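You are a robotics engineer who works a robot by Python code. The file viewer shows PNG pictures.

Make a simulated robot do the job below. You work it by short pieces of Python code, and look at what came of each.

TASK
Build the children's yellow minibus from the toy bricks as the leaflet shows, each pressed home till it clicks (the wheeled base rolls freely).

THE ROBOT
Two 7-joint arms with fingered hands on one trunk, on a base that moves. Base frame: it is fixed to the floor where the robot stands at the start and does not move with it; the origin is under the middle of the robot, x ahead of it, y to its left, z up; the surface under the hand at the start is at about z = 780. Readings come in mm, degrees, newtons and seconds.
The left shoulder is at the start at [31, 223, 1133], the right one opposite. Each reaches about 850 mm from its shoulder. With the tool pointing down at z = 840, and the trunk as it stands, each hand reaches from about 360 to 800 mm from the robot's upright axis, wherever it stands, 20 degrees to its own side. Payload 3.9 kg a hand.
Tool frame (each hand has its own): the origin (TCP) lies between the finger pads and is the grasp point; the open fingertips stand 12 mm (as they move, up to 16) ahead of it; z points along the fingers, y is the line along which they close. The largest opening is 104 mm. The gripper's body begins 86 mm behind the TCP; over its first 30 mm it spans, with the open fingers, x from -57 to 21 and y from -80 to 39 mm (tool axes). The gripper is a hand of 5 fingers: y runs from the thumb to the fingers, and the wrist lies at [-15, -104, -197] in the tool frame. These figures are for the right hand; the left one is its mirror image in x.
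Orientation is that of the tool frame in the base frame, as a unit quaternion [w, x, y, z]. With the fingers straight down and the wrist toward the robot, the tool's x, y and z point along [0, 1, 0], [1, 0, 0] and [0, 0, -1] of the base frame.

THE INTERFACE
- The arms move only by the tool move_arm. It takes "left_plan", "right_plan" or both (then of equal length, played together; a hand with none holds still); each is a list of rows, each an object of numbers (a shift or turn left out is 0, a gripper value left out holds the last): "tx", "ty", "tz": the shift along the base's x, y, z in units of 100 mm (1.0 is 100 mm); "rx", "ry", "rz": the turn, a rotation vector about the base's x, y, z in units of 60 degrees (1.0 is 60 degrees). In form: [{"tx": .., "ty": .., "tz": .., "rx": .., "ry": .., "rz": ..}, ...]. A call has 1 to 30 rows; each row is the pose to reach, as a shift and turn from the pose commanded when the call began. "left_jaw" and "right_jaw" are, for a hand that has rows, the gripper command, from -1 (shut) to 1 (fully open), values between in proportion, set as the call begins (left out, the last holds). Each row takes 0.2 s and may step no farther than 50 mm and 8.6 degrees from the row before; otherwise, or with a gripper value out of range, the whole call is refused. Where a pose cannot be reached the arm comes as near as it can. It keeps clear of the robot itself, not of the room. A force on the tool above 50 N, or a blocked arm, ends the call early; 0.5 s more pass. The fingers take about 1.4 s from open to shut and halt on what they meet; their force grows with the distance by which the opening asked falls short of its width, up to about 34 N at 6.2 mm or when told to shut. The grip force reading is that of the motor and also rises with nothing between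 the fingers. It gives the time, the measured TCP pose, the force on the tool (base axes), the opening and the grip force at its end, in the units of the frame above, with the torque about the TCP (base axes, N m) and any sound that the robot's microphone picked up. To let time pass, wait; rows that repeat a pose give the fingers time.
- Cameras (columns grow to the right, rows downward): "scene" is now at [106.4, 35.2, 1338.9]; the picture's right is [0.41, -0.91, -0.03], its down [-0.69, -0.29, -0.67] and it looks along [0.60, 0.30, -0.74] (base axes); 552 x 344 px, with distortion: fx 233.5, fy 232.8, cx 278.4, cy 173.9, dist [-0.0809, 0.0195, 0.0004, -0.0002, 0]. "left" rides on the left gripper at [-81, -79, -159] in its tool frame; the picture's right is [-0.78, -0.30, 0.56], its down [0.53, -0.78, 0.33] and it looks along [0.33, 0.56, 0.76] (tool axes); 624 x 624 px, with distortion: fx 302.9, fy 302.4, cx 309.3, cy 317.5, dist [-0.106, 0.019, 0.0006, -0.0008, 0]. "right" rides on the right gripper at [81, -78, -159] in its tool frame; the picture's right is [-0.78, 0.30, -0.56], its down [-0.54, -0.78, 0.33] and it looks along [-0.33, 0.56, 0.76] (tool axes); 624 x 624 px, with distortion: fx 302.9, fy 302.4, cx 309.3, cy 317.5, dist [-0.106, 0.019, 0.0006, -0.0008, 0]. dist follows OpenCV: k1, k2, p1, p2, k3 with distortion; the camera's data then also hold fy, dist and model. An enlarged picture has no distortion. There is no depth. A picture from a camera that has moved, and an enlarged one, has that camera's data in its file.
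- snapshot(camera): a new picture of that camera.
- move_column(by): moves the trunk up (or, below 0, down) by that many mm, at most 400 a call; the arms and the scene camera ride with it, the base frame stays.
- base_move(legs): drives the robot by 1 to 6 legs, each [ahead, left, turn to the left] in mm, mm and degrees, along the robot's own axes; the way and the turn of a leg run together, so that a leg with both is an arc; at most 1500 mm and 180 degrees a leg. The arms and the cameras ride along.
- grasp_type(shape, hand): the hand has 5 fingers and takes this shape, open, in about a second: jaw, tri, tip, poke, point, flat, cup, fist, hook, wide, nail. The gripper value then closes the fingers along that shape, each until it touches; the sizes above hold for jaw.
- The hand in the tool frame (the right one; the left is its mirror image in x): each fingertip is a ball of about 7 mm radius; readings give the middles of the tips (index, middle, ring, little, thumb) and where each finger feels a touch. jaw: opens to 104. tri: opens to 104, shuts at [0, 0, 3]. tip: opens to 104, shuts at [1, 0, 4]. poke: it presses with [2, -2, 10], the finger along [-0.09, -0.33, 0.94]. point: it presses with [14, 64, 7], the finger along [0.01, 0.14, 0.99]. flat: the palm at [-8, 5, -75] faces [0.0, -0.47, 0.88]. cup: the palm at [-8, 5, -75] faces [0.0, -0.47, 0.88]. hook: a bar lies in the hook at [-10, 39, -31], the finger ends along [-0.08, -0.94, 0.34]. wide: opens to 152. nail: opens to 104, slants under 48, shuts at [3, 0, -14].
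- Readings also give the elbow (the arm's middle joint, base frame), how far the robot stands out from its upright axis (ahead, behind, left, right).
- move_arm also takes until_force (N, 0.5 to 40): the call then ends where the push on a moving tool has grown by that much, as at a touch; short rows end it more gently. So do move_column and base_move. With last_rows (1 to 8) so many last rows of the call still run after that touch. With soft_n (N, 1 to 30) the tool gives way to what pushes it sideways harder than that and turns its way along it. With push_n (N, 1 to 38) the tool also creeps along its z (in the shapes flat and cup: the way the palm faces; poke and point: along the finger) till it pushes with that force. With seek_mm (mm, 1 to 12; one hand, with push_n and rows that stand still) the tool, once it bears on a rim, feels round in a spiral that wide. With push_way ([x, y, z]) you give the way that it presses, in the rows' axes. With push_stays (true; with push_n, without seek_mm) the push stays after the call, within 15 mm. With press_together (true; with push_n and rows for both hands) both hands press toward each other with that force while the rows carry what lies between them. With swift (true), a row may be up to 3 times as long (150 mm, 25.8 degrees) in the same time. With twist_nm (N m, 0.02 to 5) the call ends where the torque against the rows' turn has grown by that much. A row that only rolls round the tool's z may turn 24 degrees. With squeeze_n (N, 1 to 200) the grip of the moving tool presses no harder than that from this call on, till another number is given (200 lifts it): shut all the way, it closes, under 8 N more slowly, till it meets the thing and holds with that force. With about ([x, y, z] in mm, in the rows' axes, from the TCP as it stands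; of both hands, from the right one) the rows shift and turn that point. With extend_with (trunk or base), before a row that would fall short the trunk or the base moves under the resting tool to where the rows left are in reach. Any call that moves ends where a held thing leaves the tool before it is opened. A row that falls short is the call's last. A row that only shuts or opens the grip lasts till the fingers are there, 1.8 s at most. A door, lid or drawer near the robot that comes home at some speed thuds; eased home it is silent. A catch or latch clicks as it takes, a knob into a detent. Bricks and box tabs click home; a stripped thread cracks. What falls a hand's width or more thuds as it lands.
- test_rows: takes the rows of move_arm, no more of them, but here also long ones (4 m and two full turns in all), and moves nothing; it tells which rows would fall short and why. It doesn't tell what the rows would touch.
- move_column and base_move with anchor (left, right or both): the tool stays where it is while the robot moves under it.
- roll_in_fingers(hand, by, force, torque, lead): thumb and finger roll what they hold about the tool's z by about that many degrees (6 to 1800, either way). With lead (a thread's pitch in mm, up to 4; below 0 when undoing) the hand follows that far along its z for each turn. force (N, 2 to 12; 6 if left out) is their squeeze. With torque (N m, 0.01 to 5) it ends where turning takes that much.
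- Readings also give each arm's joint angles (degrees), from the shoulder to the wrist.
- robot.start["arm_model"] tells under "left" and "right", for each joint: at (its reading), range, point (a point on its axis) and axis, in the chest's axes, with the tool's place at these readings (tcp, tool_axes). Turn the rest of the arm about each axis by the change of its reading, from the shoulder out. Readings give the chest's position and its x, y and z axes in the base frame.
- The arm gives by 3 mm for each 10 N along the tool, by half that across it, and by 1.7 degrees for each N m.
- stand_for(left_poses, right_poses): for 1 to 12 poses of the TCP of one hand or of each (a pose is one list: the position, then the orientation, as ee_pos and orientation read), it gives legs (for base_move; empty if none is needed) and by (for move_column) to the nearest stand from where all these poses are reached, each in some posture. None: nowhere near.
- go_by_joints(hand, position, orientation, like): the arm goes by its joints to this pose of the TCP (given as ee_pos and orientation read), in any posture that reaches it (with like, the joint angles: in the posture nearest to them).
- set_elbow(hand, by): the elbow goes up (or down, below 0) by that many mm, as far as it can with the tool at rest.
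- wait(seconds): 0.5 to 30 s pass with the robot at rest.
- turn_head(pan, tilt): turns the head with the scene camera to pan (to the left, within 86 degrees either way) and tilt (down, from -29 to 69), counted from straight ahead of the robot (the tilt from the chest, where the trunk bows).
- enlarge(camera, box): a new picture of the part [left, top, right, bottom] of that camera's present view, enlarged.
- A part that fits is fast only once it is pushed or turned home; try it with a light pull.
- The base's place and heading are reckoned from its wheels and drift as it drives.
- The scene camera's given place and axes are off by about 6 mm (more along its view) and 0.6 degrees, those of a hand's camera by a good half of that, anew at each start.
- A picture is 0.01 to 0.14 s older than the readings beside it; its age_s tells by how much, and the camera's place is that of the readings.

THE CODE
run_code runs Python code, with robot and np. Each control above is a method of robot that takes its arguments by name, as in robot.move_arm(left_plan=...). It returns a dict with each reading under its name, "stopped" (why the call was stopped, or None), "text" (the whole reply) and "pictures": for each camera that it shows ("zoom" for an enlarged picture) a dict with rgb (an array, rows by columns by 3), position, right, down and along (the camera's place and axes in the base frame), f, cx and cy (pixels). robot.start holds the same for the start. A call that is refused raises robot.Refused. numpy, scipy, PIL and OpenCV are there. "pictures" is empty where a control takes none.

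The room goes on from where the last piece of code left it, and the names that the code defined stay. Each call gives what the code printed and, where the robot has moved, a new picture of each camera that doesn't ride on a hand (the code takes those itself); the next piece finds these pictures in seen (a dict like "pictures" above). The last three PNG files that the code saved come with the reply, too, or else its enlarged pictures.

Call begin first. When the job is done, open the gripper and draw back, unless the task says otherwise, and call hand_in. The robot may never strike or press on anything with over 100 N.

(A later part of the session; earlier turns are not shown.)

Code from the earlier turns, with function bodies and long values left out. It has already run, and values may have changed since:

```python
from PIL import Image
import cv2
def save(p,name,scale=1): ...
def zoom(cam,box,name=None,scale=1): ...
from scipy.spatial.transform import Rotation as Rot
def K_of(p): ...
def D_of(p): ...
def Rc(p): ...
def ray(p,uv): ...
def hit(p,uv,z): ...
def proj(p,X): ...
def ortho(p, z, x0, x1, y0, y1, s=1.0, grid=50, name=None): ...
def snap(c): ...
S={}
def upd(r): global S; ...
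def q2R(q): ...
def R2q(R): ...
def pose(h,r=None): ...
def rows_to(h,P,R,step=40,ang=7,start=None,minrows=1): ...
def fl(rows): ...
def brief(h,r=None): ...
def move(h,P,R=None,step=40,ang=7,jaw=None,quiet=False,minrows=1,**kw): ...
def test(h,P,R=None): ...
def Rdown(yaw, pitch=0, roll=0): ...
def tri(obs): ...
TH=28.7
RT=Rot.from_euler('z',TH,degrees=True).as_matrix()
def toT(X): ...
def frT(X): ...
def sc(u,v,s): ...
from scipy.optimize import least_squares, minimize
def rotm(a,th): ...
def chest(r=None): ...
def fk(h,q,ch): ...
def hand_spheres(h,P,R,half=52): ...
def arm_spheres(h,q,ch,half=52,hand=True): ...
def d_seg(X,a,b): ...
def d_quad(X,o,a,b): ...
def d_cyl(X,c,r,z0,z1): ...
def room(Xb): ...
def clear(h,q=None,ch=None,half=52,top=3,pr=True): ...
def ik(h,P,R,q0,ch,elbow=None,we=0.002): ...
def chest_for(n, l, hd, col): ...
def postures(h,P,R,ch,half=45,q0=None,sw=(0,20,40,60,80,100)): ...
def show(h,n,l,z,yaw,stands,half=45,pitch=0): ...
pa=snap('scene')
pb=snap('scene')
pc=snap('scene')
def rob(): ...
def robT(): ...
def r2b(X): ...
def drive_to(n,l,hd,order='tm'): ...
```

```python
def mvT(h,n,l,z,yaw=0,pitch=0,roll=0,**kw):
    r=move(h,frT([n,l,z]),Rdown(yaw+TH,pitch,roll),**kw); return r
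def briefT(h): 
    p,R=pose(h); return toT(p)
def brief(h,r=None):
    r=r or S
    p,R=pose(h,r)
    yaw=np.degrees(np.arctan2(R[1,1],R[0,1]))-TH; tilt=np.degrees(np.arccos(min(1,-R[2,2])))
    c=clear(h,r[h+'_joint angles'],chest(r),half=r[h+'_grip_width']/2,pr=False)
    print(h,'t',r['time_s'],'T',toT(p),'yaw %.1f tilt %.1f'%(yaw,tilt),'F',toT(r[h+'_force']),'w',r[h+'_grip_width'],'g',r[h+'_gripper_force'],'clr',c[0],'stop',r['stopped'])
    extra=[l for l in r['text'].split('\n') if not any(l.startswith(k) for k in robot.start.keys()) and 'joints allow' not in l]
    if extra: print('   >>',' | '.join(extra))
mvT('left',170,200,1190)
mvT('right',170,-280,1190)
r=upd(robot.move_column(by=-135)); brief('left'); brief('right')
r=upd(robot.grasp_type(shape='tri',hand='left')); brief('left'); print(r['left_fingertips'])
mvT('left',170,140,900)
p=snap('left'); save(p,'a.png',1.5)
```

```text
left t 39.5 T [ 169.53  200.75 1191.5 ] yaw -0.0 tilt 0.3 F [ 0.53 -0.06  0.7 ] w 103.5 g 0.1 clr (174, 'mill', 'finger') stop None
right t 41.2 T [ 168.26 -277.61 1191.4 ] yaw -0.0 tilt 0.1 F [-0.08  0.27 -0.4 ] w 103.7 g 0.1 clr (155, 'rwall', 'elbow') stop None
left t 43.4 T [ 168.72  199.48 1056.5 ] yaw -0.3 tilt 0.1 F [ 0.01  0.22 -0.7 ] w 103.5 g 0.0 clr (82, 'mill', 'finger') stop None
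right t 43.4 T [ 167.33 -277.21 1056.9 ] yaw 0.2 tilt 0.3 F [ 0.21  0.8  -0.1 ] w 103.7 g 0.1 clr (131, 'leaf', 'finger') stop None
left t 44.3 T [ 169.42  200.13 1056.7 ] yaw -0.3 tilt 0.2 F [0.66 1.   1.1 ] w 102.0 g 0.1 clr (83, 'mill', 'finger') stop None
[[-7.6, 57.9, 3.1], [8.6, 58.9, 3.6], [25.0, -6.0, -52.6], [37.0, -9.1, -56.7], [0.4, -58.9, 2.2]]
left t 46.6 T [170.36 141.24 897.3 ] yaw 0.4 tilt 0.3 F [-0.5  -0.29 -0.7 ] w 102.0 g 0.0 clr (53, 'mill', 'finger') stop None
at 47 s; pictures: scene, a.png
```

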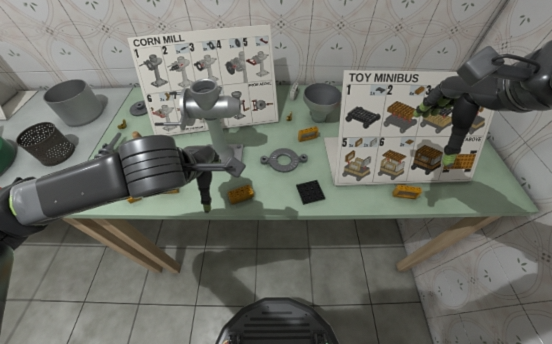

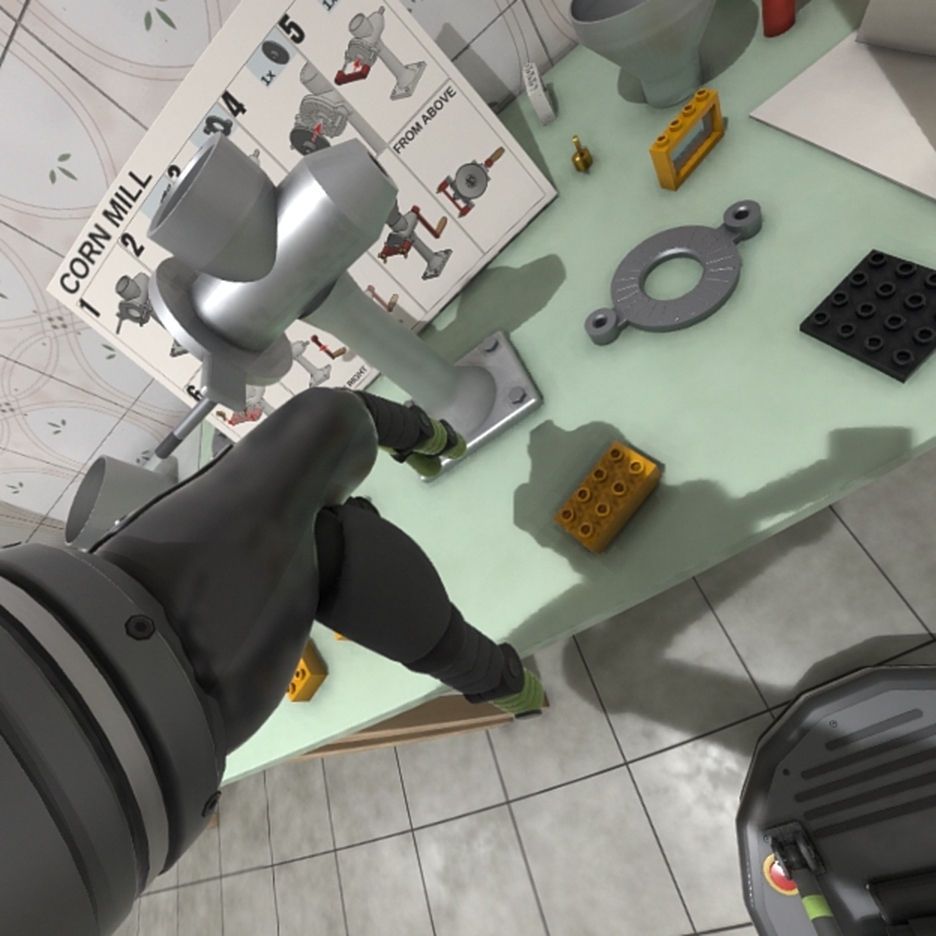

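```python
def zoomat(cam,X,rad,p=None,name=None,scale=1):
    p=p or snap(cam)
    uv=proj(p,X)[0]; d=(np.array(X)-p['position'])@np.array(p['along']); w=max(rad*p['f']/d,52)
    H,W=p['rgb'].shape[:2]
    w=min(w,min(H,W)/2)
    cx=min(max(uv[0],w),W-w); cy=min(max(uv[1],w),H-w)
    return zoom(cam,[int(cx-w),int(cy-w),int(cx-w)+int(2*w),int(cy-w)+int(2*w)],name,scale)
zb=zoom('left',[352,278,456,382],'a.png',1.5)
zk=zoom('left',[520,155,624,259],'b.png',1.5)
zw=zoom('left',[405,40,509,144],'c.png',1.5)
print({k:v for k,v in zb.items() if k!='rgb'},zb['rgb'].shape)
```

```text
{'position': array([  52.4,   98.2, 1055.6]), 'right': array([ 0.12, -0.83, -0.55]), 'down': array([-0.94,  0.09, -0.33]), 'along': array([ 0.33,  0.56, -0.76]), 'f': 1741.1, 'cx': -246.5, 'cy': 237.7, 'age_s': 0.054} (624, 624, 3)
at 47 s; pictures: a.png, b.png, c.png
```

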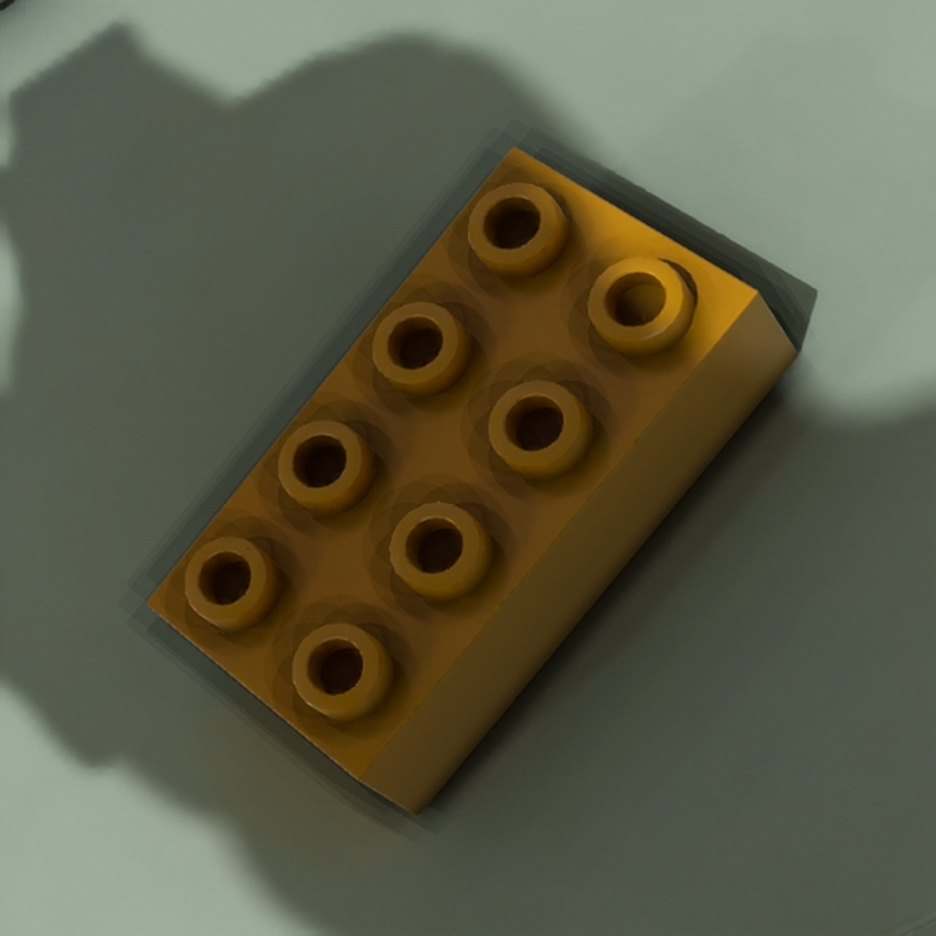

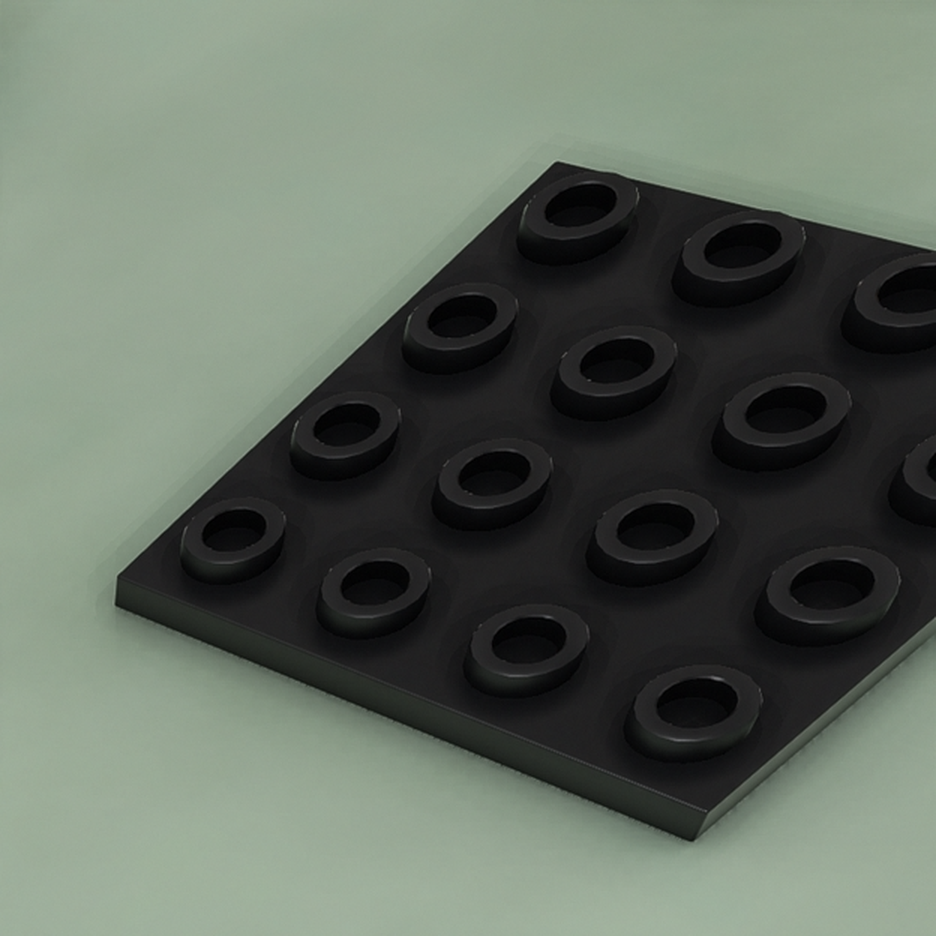

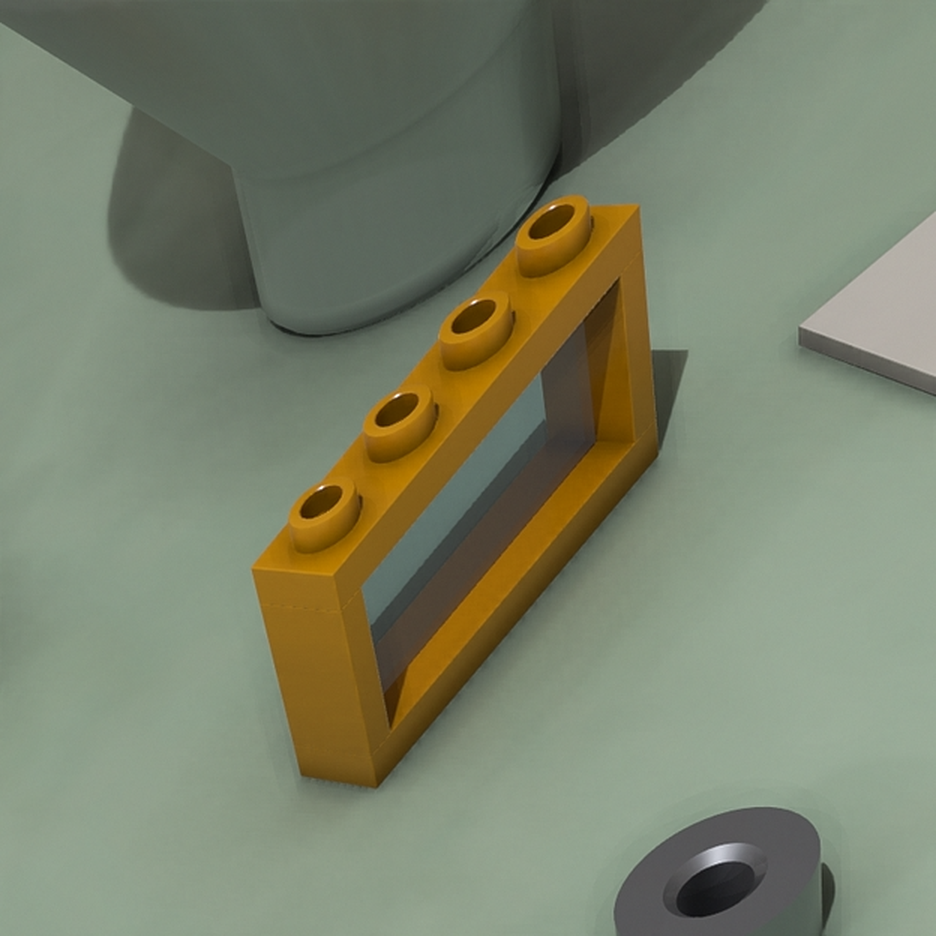

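```python
def fitdims(p,fn,uv,d0,c0,yaw0):
    uv=np.array([sc(u,v,1.5) for u,v in uv])
    def f(x):
        R=Rot.from_rotvec(x[3:6]).as_matrix()
        return (proj(p,np.array(fn(x[6:]),float)@R.T+x[:3])-uv).ravel()
    best=None
    for y in np.arange(0,360,45):
        s=least_squares(f,np.r_[frT(c0),0,0,np.radians(y),d0])
        if best is None or s.cost<best.cost: best=s
    s=best
    print('T',toT(s.x[:3]),'rot',Rot.from_rotvec(s.x[3:6]).as_euler('ZYX',degrees=True)-[TH,0,0],'dims',s.x[6:],'rms',np.sqrt(np.mean(s.fun**2)))
# origin: top face centre
fitdims(zb,lambda d:[[32-d[2],16-d[2],0],[32-d[2],-16+d[2],0],[-32+d[2],-16+d[2],0],[-32+d[2],16-d[2],0],[32-d[2],-16+d[2],-d[0]],[-32+d[2],-16+d[2],-d[0]]]+[[x,y,d[1]] for x in (24,8,-8,-24) for y in (8,-8)],
 [(513,147),(757,291),(361,776),(148,603),(799,349),(417,814),(512,222),(635,298),(415,341),(535,421),(320,460),(435,542),(225,575),(335,665)],[19,4,0.1],[215,105,800],0)
fitdims(zk,lambda d:[[32-d[2],32-d[2],0],[-32+d[2],32-d[2],0],[-32+d[2],-32+d[2],0],[-32+d[2],32-d[2],-d[0]],[-32+d[2],-32+d[2],-d[0]]]+[[x,y,d[1]] for x,y in [(24,24),(24,8),(8,24),(8,8),(8,-8),(-8,24),(-8,8),(-8,-8),(-8,-24),(-24,24),(-24,8),(-24,-8),(-24,-24)]],
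 [(555,161),(118,576),(707,812),(116,606),(693,841),(581,203),(743,245),(462,315),(619,359),(786,408),(348,424),(497,473),(657,526),(832,586),(235,528),(376,583),(531,639),(699,701)],[6,4,0.1],[222,-93,786],0)
fitdims(zw,lambda d:[[-32+d[2],8-d[2],0],[-32+d[2],-8+d[2],0],[32-d[2],-8+d[2],0],[-32+d[2],8-d[2],-d[0]],[-32+d[2],-8+d[2],-d[0]],[32-d[2],-8+d[2],-d[0]]]+[[x,0,d[1]] for x in (-24,-8,8,24)],
 [(253,568),(333,574),(640,205),(301,774),(378,787),(658,455),(321,502),(397,409),(474,317),(553,222)],[38,4,0.1],[430,-110,818],0)
```

```text
T [212.92  91.7  793.84] rot [-67.37  -0.06  -0.73] dims [17.79  4.48  0.28] rms 0.592654358655867
T [222.32 -98.87 781.96] rot [-75.05  -0.17   0.  ] dims [6.05 4.37 0.36] rms 0.5497949181352212
T [ 429.47 -108.29  814.32] rot [-71.25   0.17  -0.57] dims [37.51  4.26  0.44] rms 0.35097467133250926
at 47 s; pictures: none, as the robot has not moved
```

```python
from scipy.ndimage import map_coordinates, gaussian_filter
GEO=dict(ri=2.8,ro=4.6,hs=4.4,gap=0.15)
def mk(nx,ny,H,bottom=True,vert=True):
    # origin: centre of the top face; x along nx
    g=GEO; a=nx*8-g['gap']; b=ny*8-g['gap']
    X=[];T=[];pol=[];N1=[];N2=[];kind=[]
    studs=np.array([[(i-(nx-1)/2)*16,(j-(ny-1)/2)*16] for i in range(nx) for j in range(ny)])
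    up=[0,0,1.]
    for s in studs:
        for k in range(16):
            t=2*np.pi*k/16; c,sn=np.cos(t),np.sin(t)
            X.append([s[0]+g['ri']*c,s[1]+g['ri']*sn,g['hs']]);T.append([-sn,c,0]);pol.append(1);N1.append(up);N2.append(up);kind.append(0)
    def line(p,q,n1,n2,kd):
        p=np.array(p,float);q=np.array(q,float);L=np.linalg.norm(q-p);n=max(2,int(L/1.5))
        for k in range(n):
            X.append(p+(q-p)*(0.8+(L-1.6)*(k+.5)/n)/L);T.append((q-p)/L);pol.append(0);N1.append(n1);N2.append(n2);kind.append(kd)
    cs=[(a,b),(-a,b),(-a,-b),(a,-b)]; ns=[[0,1,0],[-1,0,0],[0,-1,0],[1,0,0]]
    for i in range(4):
        p=cs[i];q=cs[(i+1)%4]
        line([*p,0],[*q,0],up,ns[i],1)
        if bottom: line([*p,-H],[*q,-H],ns[i],ns[i],2)
        if vert: line([*p,0],[*p,-H],ns[i],ns[i-1],3)
    return dict(X=np.array(X,float),T=np.array(T,float),pol=np.array(pol),N1=np.array(N1,float),N2=np.array(N2,float),kind=np.array(kind),studs=studs,a=a,b=b,H=H)
def seg_box(o,X,lo,hi):
    d=X-o
    with np.errstate(divide='ignore',invalid='ignore'):
        t1=(np.array(lo)-o)/d; t2=(np.array(hi)-o)/d
    tn=np.minimum(t1,t2).max(1); tf=np.maximum(t1,t2).min(1)
    return (tn<tf)&(tn<1)&(tf>0)
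def visible(m,Rm,tm,p,occ=(),sph=None):
    o=Rm.T@(p['position']-tm); v=o-m['X']; vn=v/np.linalg.norm(v,axis=1)[:,None]
    ok=((vn*m['N1']).sum(1)>0.08)|((vn*m['N2']).sum(1)>0.08)
    for zz in (0.3,0.65,1.0):
        t=(GEO['hs']*zz-m['X'][:,2])/v[:,2]; Y=m['X'][:,:2]+v[:,:2]*t[:,None]
        d=np.linalg.norm(Y[:,None]-m['studs'][None],axis=2).min(1)
        ok&=~((m['kind']>0)&(d<GEO['ro']+0.7))
    W=m['X']@Rm.T+tm
    for (Ro,to,lo,hi) in occ:
        ok&=~seg_box(Ro.T@(p['position']-to),(W-to)@Ro,lo,hi)
    if sph is not None:
        for c,r in zip(*sph):
            d=W-p['position']; t=np.clip(((c-p['position'])@d.T)/(d*d).sum(1),0,1)
            ok&=np.linalg.norm(p['position']+d*t[:,None]-c,axis=1)>r
    uv=proj(p,W); H_,W_=p['rgb'].shape[:2]
    ok&=(uv[:,0]>6)&(uv[:,0]<W_-6)&(uv[:,1]>6)&(uv[:,1]<H_-6)
    return ok
def grads(p,s):
    key='g%.2f'%s
    if key not in p:
        I=np.sqrt(p['rgb'].astype(np.float32)+4)*8
        I=cv2.GaussianBlur(I,(0,0),s)
        gx=cv2.Sobel(I,cv2.CV_32F,1,0,ksize=3)/8*s; gy=cv2.Sobel(I,cv2.CV_32F,0,1,ksize=3)/8*s
        p[key]=np.concatenate([gx,gy],2)
    return p[key]
def samp(G,uv):
    sh=uv.shape[:-1]; u=uv.reshape(-1,2).astype(np.float32); n=len(u); w=1000; pad=(-n)%w
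    u=np.r_[u,np.zeros((pad,2),np.float32)].reshape(-1,w,2)
    a=cv2.remap(np.ascontiguousarray(G[...,:3]),u[...,0],u[...,1],cv2.INTER_LINEAR); b=cv2.remap(np.ascontiguousarray(G[...,3:]),u[...,0],u[...,1],cv2.INTER_LINEAR)
    return a.reshape(-1,3)[:n].reshape(*sh,3),b.reshape(-1,3)[:n].reshape(*sh,3)
def resp(G,uv,nrm,pol):
    gx,gy=samp(G,uv); g=gx*nrm[...,0:1]+gy*nrm[...,1:2]
    return np.where(pol!=0,g.mean(-1)*1.2,np.sqrt((g*g).mean(-1)))
def uvn(m,idx,Rm,tm,p):
    W=m['X'][idx]@Rm.T+tm; uv=proj(p,W); t=proj(p,W+m['T'][idx]@Rm.T*0.2)-uv; t/=np.linalg.norm(t,axis=1)[:,None]+1e-9
    return uv,np.c_[-t[:,1],t[:,0]]
def pxmm(p,tm): return p['f']/((tm-p['position'])@np.array(p['along']))
def coarse(m,Rm,tm,p,rng=7,yr=6,step=1.0,ystep=2,occ=(),sph=None,kinds=(0,1,2,3),ax=None):
    idx=np.where(visible(m,Rm,tm,p,occ,sph)&np.isin(m['kind'],kinds))[0]
    if len(idx)>400: idx=idx[np.random.RandomState(0).permutation(len(idx))[:400]]
    G=grads(p,round(max(1,0.55*step*pxmm(p,tm)),1)); best=(-1e9,)
    ds=np.array([[x,y,0] for x in np.arange(-rng,rng+.01,step) for y in np.arange(-rng,rng+.01,step)],float)
    for y in np.arange(-yr,yr+.01,ystep):
        R=rotm([0,0,1],np.radians(y))@Rm; uv,n=uvn(m,idx,R,tm,p); W=m['X'][idx]@R.T+tm
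        U=proj(p,(W[None]+ds[:,None]).reshape(-1,3)).reshape(len(ds),-1,2)
        r=resp(G,U,np.broadcast_to(n,U.shape),m['pol'][idx][None]); s=(np.sign(r)*np.sqrt(np.abs(r))).mean(1); i=s.argmax()
        if s[i]>best[0]: best=(s[i],R,tm+ds[i])
    return best[1],best[2],best[0]
def edges(m,Rm,tm,p,w,occ=(),sph=None,kinds=(0,1,2,3),sg=1.2,thr=0.35):
    idx=np.where(visible(m,Rm,tm,p,occ,sph)&np.isin(m['kind'],kinds))[0]
    if len(idx)==0: return idx,np.zeros((0,2)),np.zeros((0,2))
    uv,n=uvn(m,idx,Rm,tm,p); wp=max(2.0,w*pxmm(p,tm)); ks=np.arange(-wp,wp+.01,0.5)
    U=uv[:,None]+n[:,None]*ks[None,:,None]
    r=resp(grads(p,sg),U,np.broadcast_to(n[:,None],U.shape),m['pol'][idx][:,None])
    j=(r*np.exp(-0.5*(ks/wp)**2)).argmax(1); ar=np.arange(len(j))
    for _ in range(3):
        j=np.clip(j,1,len(ks)-2); j=j+(r[ar,j+1]>r[ar,j]).astype(int)-(r[ar,j-1]>r[ar,j]).astype(int)
    ok=(j>0)&(j<len(ks)-1); j=np.clip(j,1,len(ks)-2); a,b,c=r[ar,j-1],r[ar,j],r[ar,j+1]
    ok&=(b>thr)&(b>=a)&(b>=c); d=ks[j]+0.25*(a-c)/(a-2*b+c-1e-9)
    return idx[ok],(uv+n*d[:,None])[ok],n[ok]
def refine(m,Rm,tm,pics,dof=6,occ=(),sph=None,kinds=(0,1,2,3),ws=(1.2,0.8,0.5,0.35)):
    for w in ws:
        E=[edges(m,Rm,tm,p,w,occ,sph,kinds) for p in pics]
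        def P(x):
            if dof==6: return Rot.from_rotvec(x[3:6]/30).as_matrix()@Rm,tm+x[:3]
            if dof==4: return rotm([0,0,1],x[3]/30)@Rm,tm+x[:3]
            return rotm([0,0,1],x[2]/30)@Rm,tm+np.r_[x[:2],0]
        def f(x):
            R,t=P(x); return np.concatenate([((proj(p,m['X'][i]@R.T+t)-u)*n).sum(1)/pxmm(p,tm) for p,(i,u,n) in zip(pics,E)])
        s=least_squares(f,np.zeros(dof),loss='cauchy',f_scale=w*0.25,diff_step=None,x_scale=1.0)
        Rm,tm=P(s.x)
    res=s.fun; inl=np.abs(res)<0.15
    J=s.jac; sd=np.sqrt(np.diag(np.linalg.pinv(J.T@J)))*0.15
    return Rm,tm,dict(n=len(res),inl=int(inl.sum()),med=round(float(np.median(np.abs(res))),3),sd=np.round(sd,2),E=E,res=res)
def draw(p,items,name=None,scale=1.5):
    im=cv2.resize((255*(p['rgb']/255.)**0.7).astype(np.uint8),None,fx=scale,fy=scale,interpolation=cv2.INTER_CUBIC)
    for it,col in zip(items,[(255,0,0),(0,255,255),(0,0,255),(255,0,255)]):
        m,R,t=it[:3]; v=visible(m,R,t,p,*it[3:])
        for u in proj(p,m['X'][v]@R.T+t): cv2.circle(im,(int(((u[0]+.5)*scale-.5)*16),int(((u[1]+.5)*scale-.5)*16)),18,col,-1,cv2.LINE_AA,4)
    if name: Image.fromarray(im).save(name)
    return im
def RzT(y): return rotm([0,0,1],np.radians(y+TH))
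def desc(R,t): 
    e=Rot.from_matrix(RT.T@R).as_euler('ZYX',degrees=True); return 'T %s ypr %s'%(toT(t),e)
MB=mk(4,2,19.2); MP=mk(4,4,6.4); MW=mk(4,1,38.4)
fits={}
for nm,m,p,c,y in [('a',MB,zb,[212.9,91.7,793.8],-67.4),('b',MP,zk,[222.3,-98.9,782],-75),('c',MW,zw,[429.5,-108.3,814.3],-71.2)]:
    R,t,s=coarse(m,RzT(y),frT(c),p)
    R,t,i=refine(m,R,t,[p]); print(desc(R,t),s,i['n'],i['inl'],i['med'],i['sd'],[ (k,np.round(np.median(i['res'][m['kind'][i['E'][0][0]]==k]),2)) for k in range(4)]); draw(p,[(m,R,t)],nm+'.png'); fits[nm]=(R,t)
```

```text
T [212.95  91.94 793.88] ypr [-67.62  -0.42   0.52] 2.791047499246777 313 242 0.067 [0.06 0.06 0.2  0.09 0.1  0.05] [(0, np.float64(-0.1)), (1, np.float64(0.03)), (2, np.float64(0.02)), (3, np.float64(-0.0))]
T [222.79 -99.47 781.09] ypr [-75.1    0.12  -0.12] 3.165567941749324 342 228 0.061 [0.14 0.06 0.21 0.05 0.06 0.03] [(0, np.float64(-0.06)), (1, np.float64(0.01)), (2, np.float64(-0.0)), (3, np.float64(-0.05))]
T [ 434.73 -110.7   810.69] ypr [-71.58  -0.43  -0.26] 2.751442037876689 260 215 0.052 [0.35 0.03 0.23 0.04 0.04 0.04] [(0, np.float64(-0.03)), (1, np.float64(0.09)), (2, np.float64(-0.0)), (3, np.float64(0.01))]
at 47 s; pictures: a.png, b.png, c.png
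```

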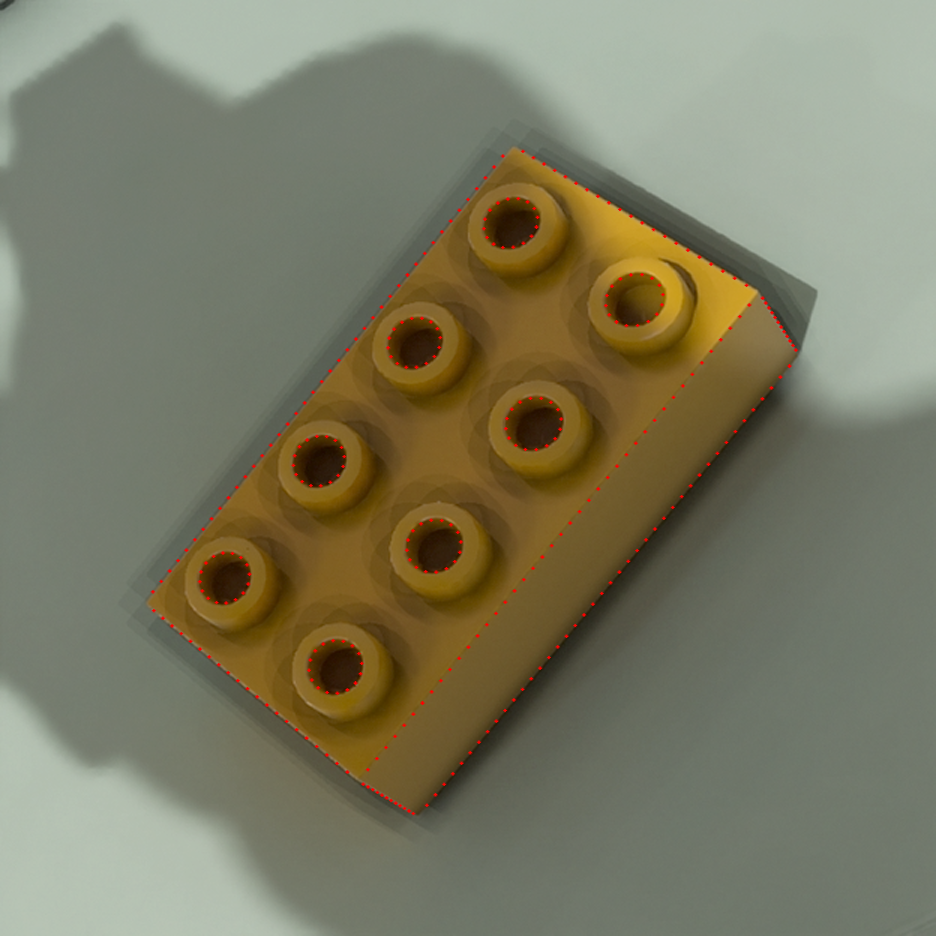

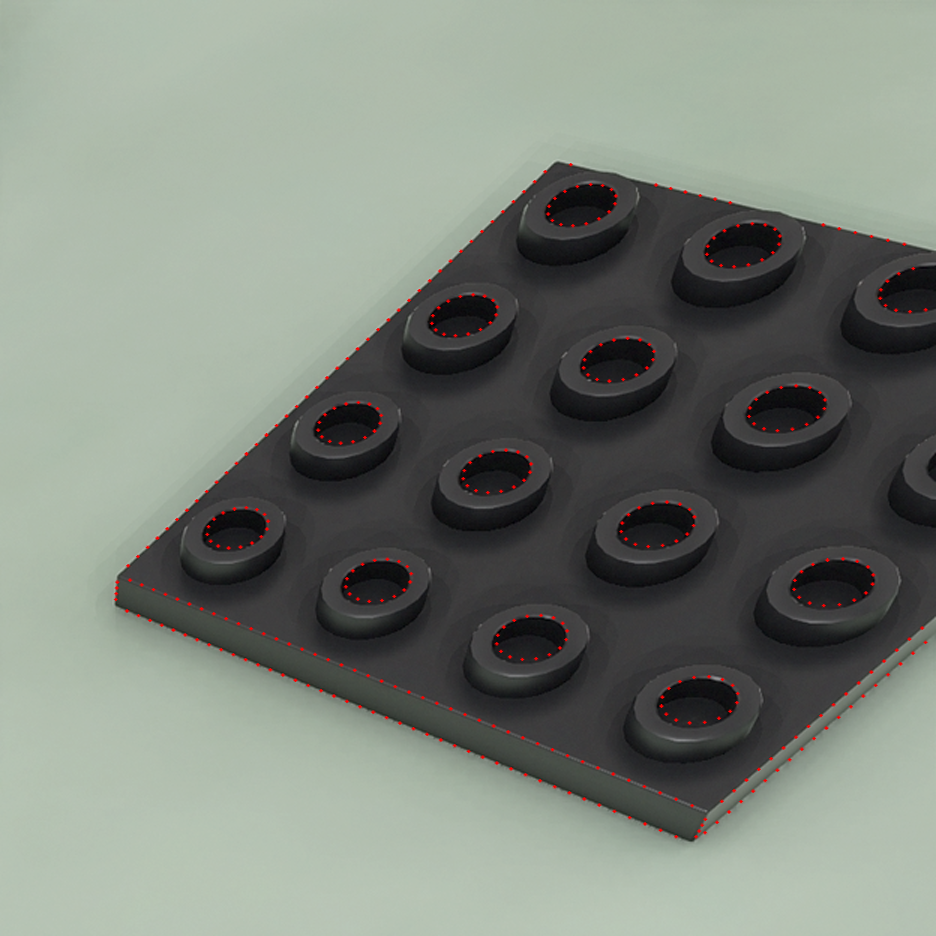

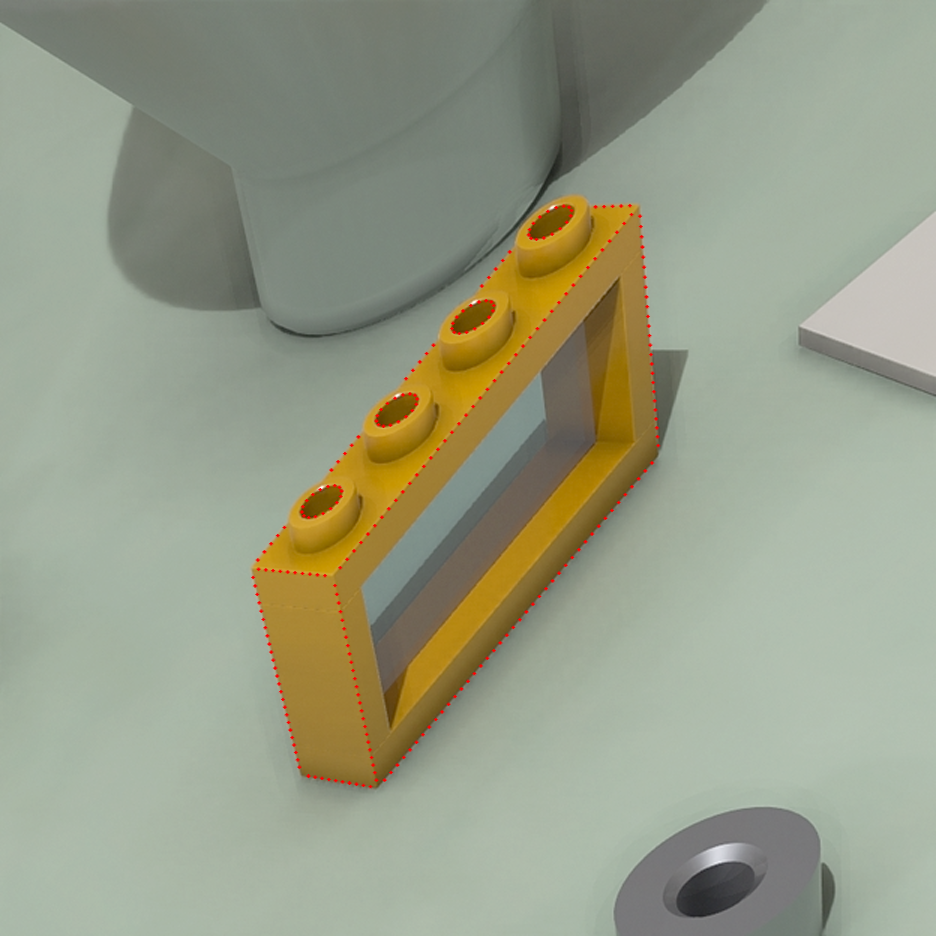

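```python
def inview(p,X,mg=45):
    uv=proj(p,X)[0]; H,W=p['rgb'].shape[:2]; return mg<uv[0]<W-mg and mg<uv[1]<H-mg
CAL={'left':[],'right':[]}
OBJ={'B1':(MB,*fits['a']),'K1':(MP,*fits['b']),'W1':(MW,*fits['c'])}
def hsph(h):
    P,R=pose(h); C,r=hand_spheres(h,P,R,S[h+'_grip_width']/2); keep=np.r_[0:6,9:13,13:19]; return C[keep],r[keep]
def calview(h):
    p=snap(h); rec=dict(P=pose(h),q=S[h+'_joint angles'],z={},sph=hsph(h))
    for k,(m,R,t) in OBJ.items():
        if not inview(p,t): continue
        v=visible(m,R,t,p,(),rec['sph']); v0=visible(m,R,t,p)
        if v.sum()<0.8*v0.sum(): continue
        z=zoomat(h,t-[0,0,m['H']/2-2],52,p)
        R1,t1,s=coarse(m,R,t,z,rng=8,yr=2,sph=rec['sph']); R1,t1,i=refine(m,R1,t1,[z],sph=rec['sph'])
        print('   ',k,desc(R1,t1),round(float(s),2),i['n'],i['inl'],i['med'])
        rec['z'][k]=(z,R1,t1)
    CAL[h].append(rec)
for v in [(190,80,860,0,0),(180,50,860,-35,0),(200,-20,860,-10,0),(170,0,880,25,0),(190,60,880,-15,20),(180,20,900,-20,-15),(200,-20,850,-55,0)]:
    mvT('left',*v); calview('left')
```

```text
left t 47.4 T [189.89  78.22 861.4 ] yaw -0.1 tilt 0.3 F [-1.24  0.23 -0.2 ] w 102.0 g 0.1 clr (61, 'mill', 'finger') stop None
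    B1 T [213.25  93.15 793.04] ypr [-67.17   0.47  -0.19] 3.03 299 258 0.059
    K1 T [222.9  -98.38 781.5 ] ypr [-74.97  -0.03  -0.4 ] 2.99 478 367 0.057
    W1 T [ 434.49 -108.64  810.85] ypr [-71.53  -0.34  -0.34] 2.84 255 227 0.047
left t 49.6 T [181.69  51.36 859.4 ] yaw -34.9 tilt 0.3 F [-0.16 -0.71  0.2 ] w 102.0 g 0.0 clr (86, 'mill', 'finger') stop None
    K1 T [ 222.29 -100.32  779.47] ypr [-74.98   0.2   -0.16] 2.99 463 349 0.072
    W1 T [ 434.15 -110.95  809.05] ypr [-71.41   0.09  -0.35] 2.78 255 215 0.043
left t 51.0 T [198.54 -21.14 860.5 ] yaw -10.1 tilt 0.2 F [ 0.63  0.11 -0.8 ] w 102.0 g 0.1 clr (102, 'mill', 'finger') stop None
    K1 T [ 221.98 -100.34  783.25] ypr [-75.63  -1.27  -0.91] 2.63 366 234 0.1
    W1 T [ 433.48 -110.6   812.01] ypr [-71.65  -0.23  -0.01] 2.79 247 221 0.037
left t 52.8 T [168.83   0.6  878.9 ] yaw 25.0 tilt 0.4 F [-0.53  0.29  0.5 ] w 102.0 g 0.0 clr (122, 'mill', 'finger') stop None
    B1 T [214.46  95.83 792.1 ] ypr [-67.19  -0.02   0.04] 2.11 242 202 0.06
    K1 T [223.8  -96.84 782.25] ypr [-75.14  -0.61  -0.4 ] 2.63 396 299 0.06
    W1 T [ 434.01 -106.5   812.75] ypr [-71.44  -0.3    0.03] 2.77 254 227 0.039
left t 54.5 T [189.92  59.74 880.4 ] yaw -15.3 tilt 20.1 F [-0.42 -0.57  0.2 ] w 102.0 g 0.1 clr (75, 'mill', 'finger') stop None
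    K1 T [ 223.03 -100.17  781.42] ypr [-75.09  -0.01  -0.07] 3.06 467 330 0.095
    W1 T [ 434.51 -110.89  811.5 ] ypr [-71.57   0.03  -0.28] 2.78 258 212 0.037
left t 56.2 T [180.59  19.58 898.9 ] yaw -19.9 tilt 15.1 F [ 0.01  0.22 -0.1 ] w 102.0 g 0.1 clr (83, 'mill', 'finger') stop None
    K1 T [220.77 -99.54 780.57] ypr [-75.14  -0.49  -0.52] 2.85 470 343 0.052
    W1 T [ 432.14 -109.66  809.54] ypr [-71.57  -0.25  -0.22] 2.77 256 222 0.05
left t 57.9 T [201.23 -18.51 852.7 ] yaw -55.1 tilt 0.2 F [-0.07  0.49 -0.2 ] w 102.0 g 0.0 clr (88, 'leaf', 'finger') stop None
    B1 T [211.27  91.4  792.97] ypr [-67.     0.71   0.19] 2.73 232 176 0.068
    K1 T [ 220.57 -100.41  781.09] ypr [-74.98   0.08  -0.33] 2.8 484 397 0.066
at 58 s; pictures: scene, 090_zoom.png, 093_zoom.png, 094_zoom.png
```

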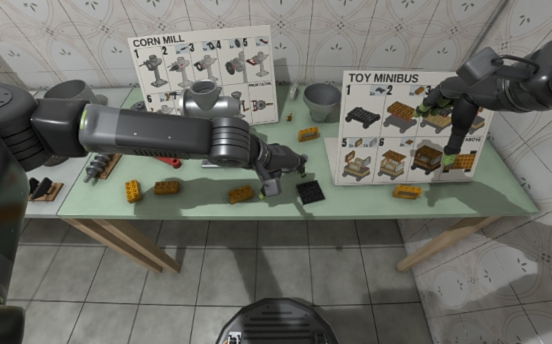

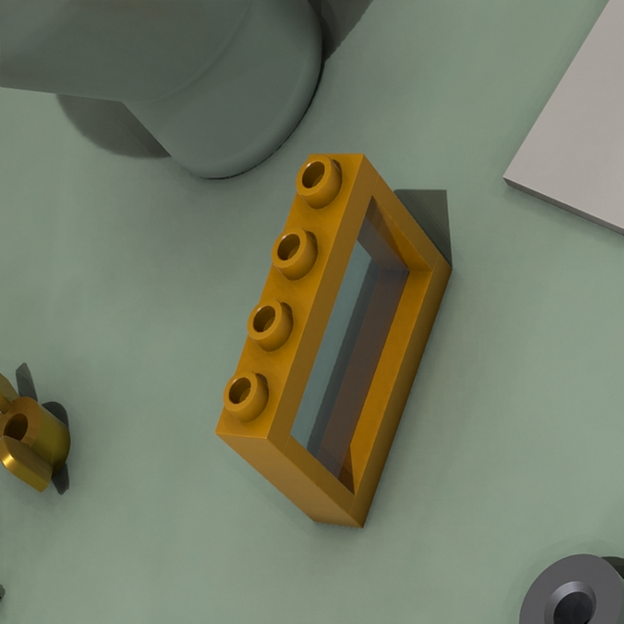

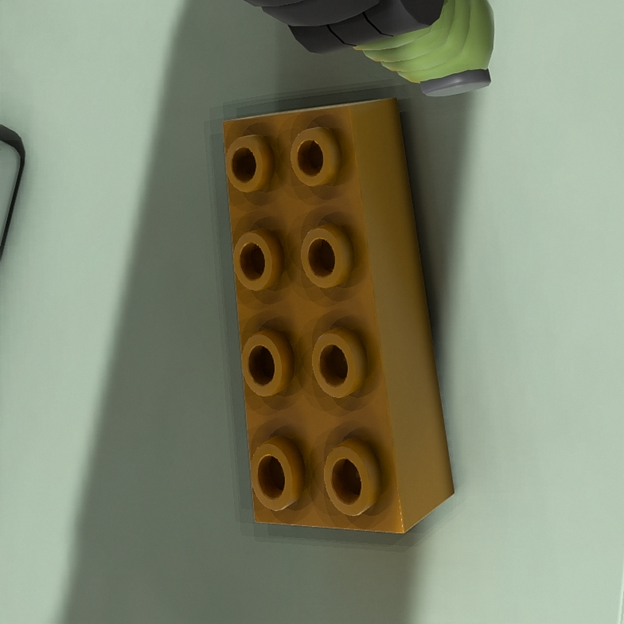

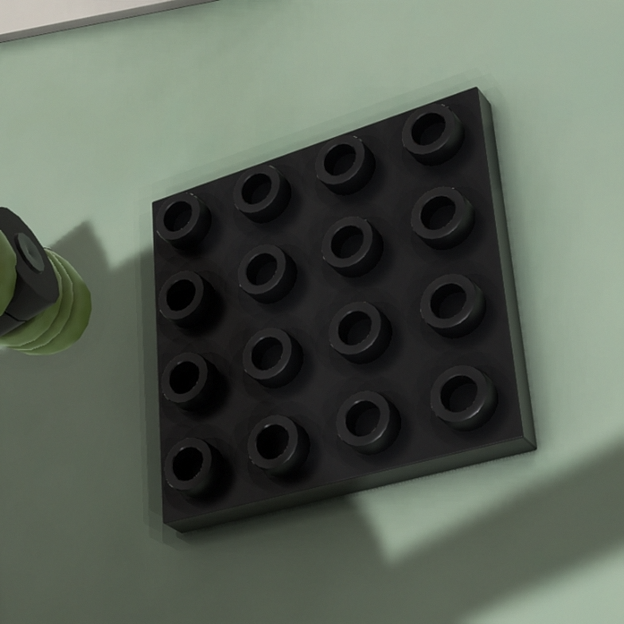

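```python
def deform(m,d):
    X=m['X'].copy(); k0=m['kind']==0
    rad=np.c_[m['T'][:,1],-m['T'][:,0]]
    X[k0,:2]+=rad[k0]*d[0]; X[k0,2]+=d[1]
    X[~k0,0]*=(m['a']-d[2])/m['a']; X[~k0,1]*=(m['b']-d[2])/m['b']; X[~k0,2]*=(m['H']+d[3])/m['H']
    return X
for k,(m,_,_) in OBJ.items():
    V=[r['z'][k] for r in CAL['left'] if k in r['z']]
    E=[edges(m,R,t,z,0.6) for z,R,t in V]
    def f(x):
        X=deform(m,x[:4]); o=[]
        for j,((z,R,t),(i,u,n)) in enumerate(zip(V,E)):
            y=x[4+6*j:10+6*j]; R1=Rot.from_rotvec(y[3:]/30).as_matrix()@R
            o.append(((proj(z,X[i]@R1.T+t+y[:3])-u)*n).sum(1)/pxmm(z,t))
        return np.concatenate(o)
    s=least_squares(f,np.zeros(4+6*len(V)),loss='cauchy',f_scale=0.08)
    print(k,'ri,hs,gap,H',s.x[:4]+[2.8,4.4,0.15,m['H']],np.median(np.abs(s.fun)))
    for j,(z,R,t) in enumerate(V):
        y=s.x[4+6*j:10+6*j]; print('  ',desc(Rot.from_rotvec(y[3:]/30).as_matrix()@R,t+y[:3]))
```

```text
B1 ri,hs,gap,H [ 2.91  4.33  0.32 18.86] 0.030126215028003347
   T [212.35  92.4  794.91] ypr [-67.43  -0.16  -0.35]
   T [213.53  93.81 794.73] ypr [-67.32  -0.14  -0.23]
   T [209.93  90.31 795.4 ] ypr [-67.37   0.16  -0.18]
K1 ri,hs,gap,H [2.93 4.21 0.27 6.02] 0.036531615353277924
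   T [222.37 -97.89 782.61] ypr [-75.02  -0.05  -0.46]
   T [221.24 -99.39 781.08] ypr [-75.03   0.24  -0.4 ]
   T [ 222.1  -100.23  782.91] ypr [-75.24  -0.29  -0.31]
   T [223.53 -96.78 782.84] ypr [-75.15  -0.65  -0.1 ]
   T [221.81 -99.39 782.98] ypr [-75.12   0.18  -0.31]
   T [220.39 -99.3  781.56] ypr [-75.14  -0.46  -0.41]
   T [219.83 -99.85 782.38] ypr [-75.02   0.25  -0.46]
W1 ri,hs,gap,H [ 2.86  4.27  0.34 37.98] 0.02809456169521212
   T [ 431.21 -107.63  813.  ] ypr [-71.19  -0.03  -0.62]
   T [ 430.02 -109.41  811.45] ypr [-71.05   0.36  -0.6 ]
   T [ 430.9  -110.46  813.65] ypr [-71.37  -0.    -0.52]
   T [ 431.83 -106.52  814.36] ypr [-71.25  -0.14  -0.42]
   T [ 430.29 -109.57  813.62] ypr [-71.17   0.31  -0.67]
   T [ 429.43 -109.16  811.84] ypr [-71.29   0.06  -0.54]
at 58 s; pictures: none, as the robot has not moved
```

```python
GEO.update(ri=2.9,hs=4.28,gap=0.3,ro=4.7)
MB=mk(4,2,18.85); MP=mk(4,4,6.05); MW=mk(4,1,38.0)
OBJ={'B1':(MB,RzT(-67.4),frT([212,92,795])),'K1':(MP,RzT(-75.1),frT([221.5,-99,782.3])),'W1':(MW,RzT(-71.2),frT([430.5,-109,813.5]))}
def handeye(h):
    recs=CAL[h]; ob=[]
    for j,r in enumerate(recs):
        for k,(z,R,t) in r['z'].items():
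            R,t,i=refine(OBJ[k][0],R,t,[z],sph=r['sph']); ob.append((j,k,Rc(z)@R,Rc(z)@(t-z['position']),z))
    keys=list(OBJ)
    def f(x):
        o=[]; dR=Rot.from_rotvec(np.radians(x[3:6])).as_matrix()
        for j,k,Rco,tco,z in ob:
            y=x[18+6*j:24+6*j]; Rj=Rot.from_rotvec(np.radians(y[3:])).as_matrix(); P=recs[j]['P'][0]
            Rb=Rc(z).T@dR; tb=z['position']+Rc(z).T@x[:3]
            Rb=Rj@Rb; tb=P+Rj@(tb-P)+y[:3]
            w=x[6+4*keys.index(k):10+4*keys.index(k)]
            Ro=rotm([0,0,1],np.radians(w[3]))@OBJ[k][1]; to=OBJ[k][2]+w[:3]
            e=Rb.T@(to-tb)-tco; u=tco/np.linalg.norm(tco); D=np.linalg.norm(tco)
            o+=list((e-u*(u@e))/0.1)+[(u@e)/(0.3*(D/200)**2)]+list(Rot.from_matrix(Rb@Rco@Ro.T).as_rotvec(degrees=True)/0.15)
        for j in range(len(recs)): y=x[18+6*j:24+6*j]; o+=list(y[:3]/0.7)+list(y[3:]/0.15)
        o+=list(x[:3]/3)+list(x[3:6]/0.4)+list(x[6:18]/30)
        return np.array(o)
    s=least_squares(f,np.zeros(18+6*len(recs)),loss='soft_l1'); x=s.x
    print('cam',x[:6],'sd',np.sqrt(np.diag(np.linalg.inv(s.jac.T@s.jac)))[:6])
    for i,k in enumerate(keys): print(k,toT(OBJ[k][2]+x[6+4*i:9+4*i]),x[9+4*i])
    print(x[18:].reshape(-1,6)); return x[:6]
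HE={'left':handeye('left')}
mvT('left',170,100,930,0); mvT('left',130,330,950,0)
r=upd(robot.grasp_type(shape='tri',hand='right'))
mvT('right',130,-180,950,0)
for v in [(170,-120,870,0,0),(170,-50,860,35,0),(180,20,860,10,0),(160,-40,890,-20,0),(170,-60,880,15,20),(180,-20,900,20,-15),(180,20,850,55,0)]:
    mvT('right',*v); calview('right')
HE['right']=handeye('right')
```

```text
cam [-0.19  3.11 -2.89  0.07 -0.45 -0.19] sd [1.09 1.07 1.38 0.17 0.12 0.22]
B1 [209.51  94.15 797.32] 0.23699189216176536
K1 [220.32 -96.17 784.28] 0.2613486776828805
W1 [ 429.12 -105.29  816.19] 0.22535520933489747
[[ 0.22 -0.41  0.18  0.04 -0.05 -0.04]
 [-0.22 -0.4   0.42 -0.06 -0.09 -0.01]
 [-0.45  1.22 -0.26 -0.02  0.1   0.08]
 [ 0.05 -0.45 -0.45  0.01 -0.04 -0.03]
 [ 0.01  0.37  0.2  -0.02 -0.05  0.01]
 [ 0.41  0.08 -0.01  0.08  0.02  0.05]
 [-0.04  0.06 -0.1   0.07  0.05 -0.05]]
left t 60.0 T [168.23 100.91 930.3 ] yaw 0.4 tilt 0.5 F [-0.1 -0.4  0. ] w 102.0 g 0.1 clr (76, 'mill', 'finger') stop None
left t 62.3 T [131.96 330.99 951.4 ] yaw -0.3 tilt 0.2 F [-0.65 -0.56  0.7 ] w 102.0 g 0.1 clr (87, 'mill', 'finger') stop None
right t 65.2 T [ 140.1  -199.72  971.9 ] yaw 0.1 tilt 0.1 F [-0.81 -0.01 -0.4 ] w 102.1 g 0.1 clr (118, 'leaf', 'finger') stop None
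   >> right hand out of reach, approached as far as the arm can: row 4 (row 4: joint 4 at its end (1 is at the shoulder); short by 30.0 mm and 0.0 degrees)
right t 66.5 T [ 170.43 -120.79  868.8 ] yaw 0.1 tilt 0.2 F [ 0.22 -0.01  0.3 ] w 102.1 g 0.0 clr (43, 'leaf', 'finger') stop None
    K1 T [220.12 -91.76 786.23] ypr [-74.64  -0.09  -0.02] 2.52 510 501 0.024
    W1 T [ 429.43 -100.25  817.59] ypr [-70.84  -0.06  -0.22] 1.9 260 236 0.033
right t 68.0 T [171.31 -49.21 859.3 ] yaw 34.8 tilt 0.4 F [-0.3   0.28  0.5 ] w 102.1 g 0.1 clr (105, 'leaf', 'finger') stop None
    B1 T [206.54  96.59 798.84] ypr [-67.13  -0.19   0.1 ] 2.94 324 322 0.024
right t 69.3 T [180.8   19.13 861.  ] yaw 9.9 tilt 0.3 F [-0.34 -0.61 -0.1 ] w 102.1 g 0.2 clr (111, 'mill', 'finger') stop None
    B1 T [207.15  98.   798.8 ] ypr [-67.    -0.22  -0.08] 2.81 309 309 0.028
right t 70.8 T [157.58 -39.53 890.7 ] yaw -19.9 tilt 0.4 F [ 0.26 -0.14  0.3 ] w 102.1 g 0.0 clr (102, 'leaf', 'finger') stop None
    B1 T [211.24  97.7  798.49] ypr [-67.12  -0.33  -0.21] 2.74 316 304 0.035
    K1 T [222.49 -92.6  785.93] ypr [-74.69  -0.12  -0.1 ] 2.68 461 442 0.03
    W1 T [ 431.96 -101.49  817.28] ypr [-70.77  -0.    -0.29] 2.48 266 237 0.038
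right t 72.9 T [169.89 -58.69 881.1 ] yaw 14.8 tilt 19.6 F [-0.66 -0.78 -0.7 ] w 102.1 g 0.1 clr (94, 'leaf', 'finger') stop None
    B1 T [207.57  97.   797.75] ypr [-67.13  -0.24  -0.  ] 3.19 294 284 0.02
right t 75.0 T [179.51 -21.33 899.2 ] yaw 20.3 tilt 14.6 F [ 0.1  0.4 -0.2] w 102.1 g 0.0 clr (112, 'leaf', 'finger') stop None
    B1 T [207.17  96.49 799.47] ypr [-67.07  -0.34  -0.08] 2.89 317 310 0.033
right t 77.4 T [180.72  19.4  848.  ] yaw 55.0 tilt 0.3 F [0.58 0.02 0.2 ] w 102.1 g 0.1 clr (100, 'mill', 'finger') stop None
    B1 T [206.    95.03 798.29] ypr [-67.12  -0.18   0.12] 3.06 293 277 0.018
cam [ 4.45  1.73  2.64  0.12 -0.17  0.07] sd [1.3  1.15 1.53 0.17 0.12 0.22]
B1 [210.15  93.67 798.67] 0.38155637804537185
K1 [221.81 -96.49 785.62] 0.5207583953376667
W1 [ 430.95 -104.89  817.4 ] 0.47912937351550716
[[ 0.11 -0.33 -0.22 -0.03 -0.07 -0.02]
 [ 0.15 -0.21 -0.12 -0.05  0.01  0.02]
 [ 0.68  0.02  0.03  0.01 -0.01 -0.06]
 [-0.93 -0.05 -0.    0.01  0.    0.06]
 [ 0.02  0.34  0.17  0.03  0.04 -0.02]
 [-0.12  0.42 -0.27  0.06  0.04  0.02]
 [-0.08 -0.15  0.46 -0.01  0.01  0.02]]
at 77 s; pictures: scene, 117_zoom.png, 120_zoom.png, 123_zoom.png
```

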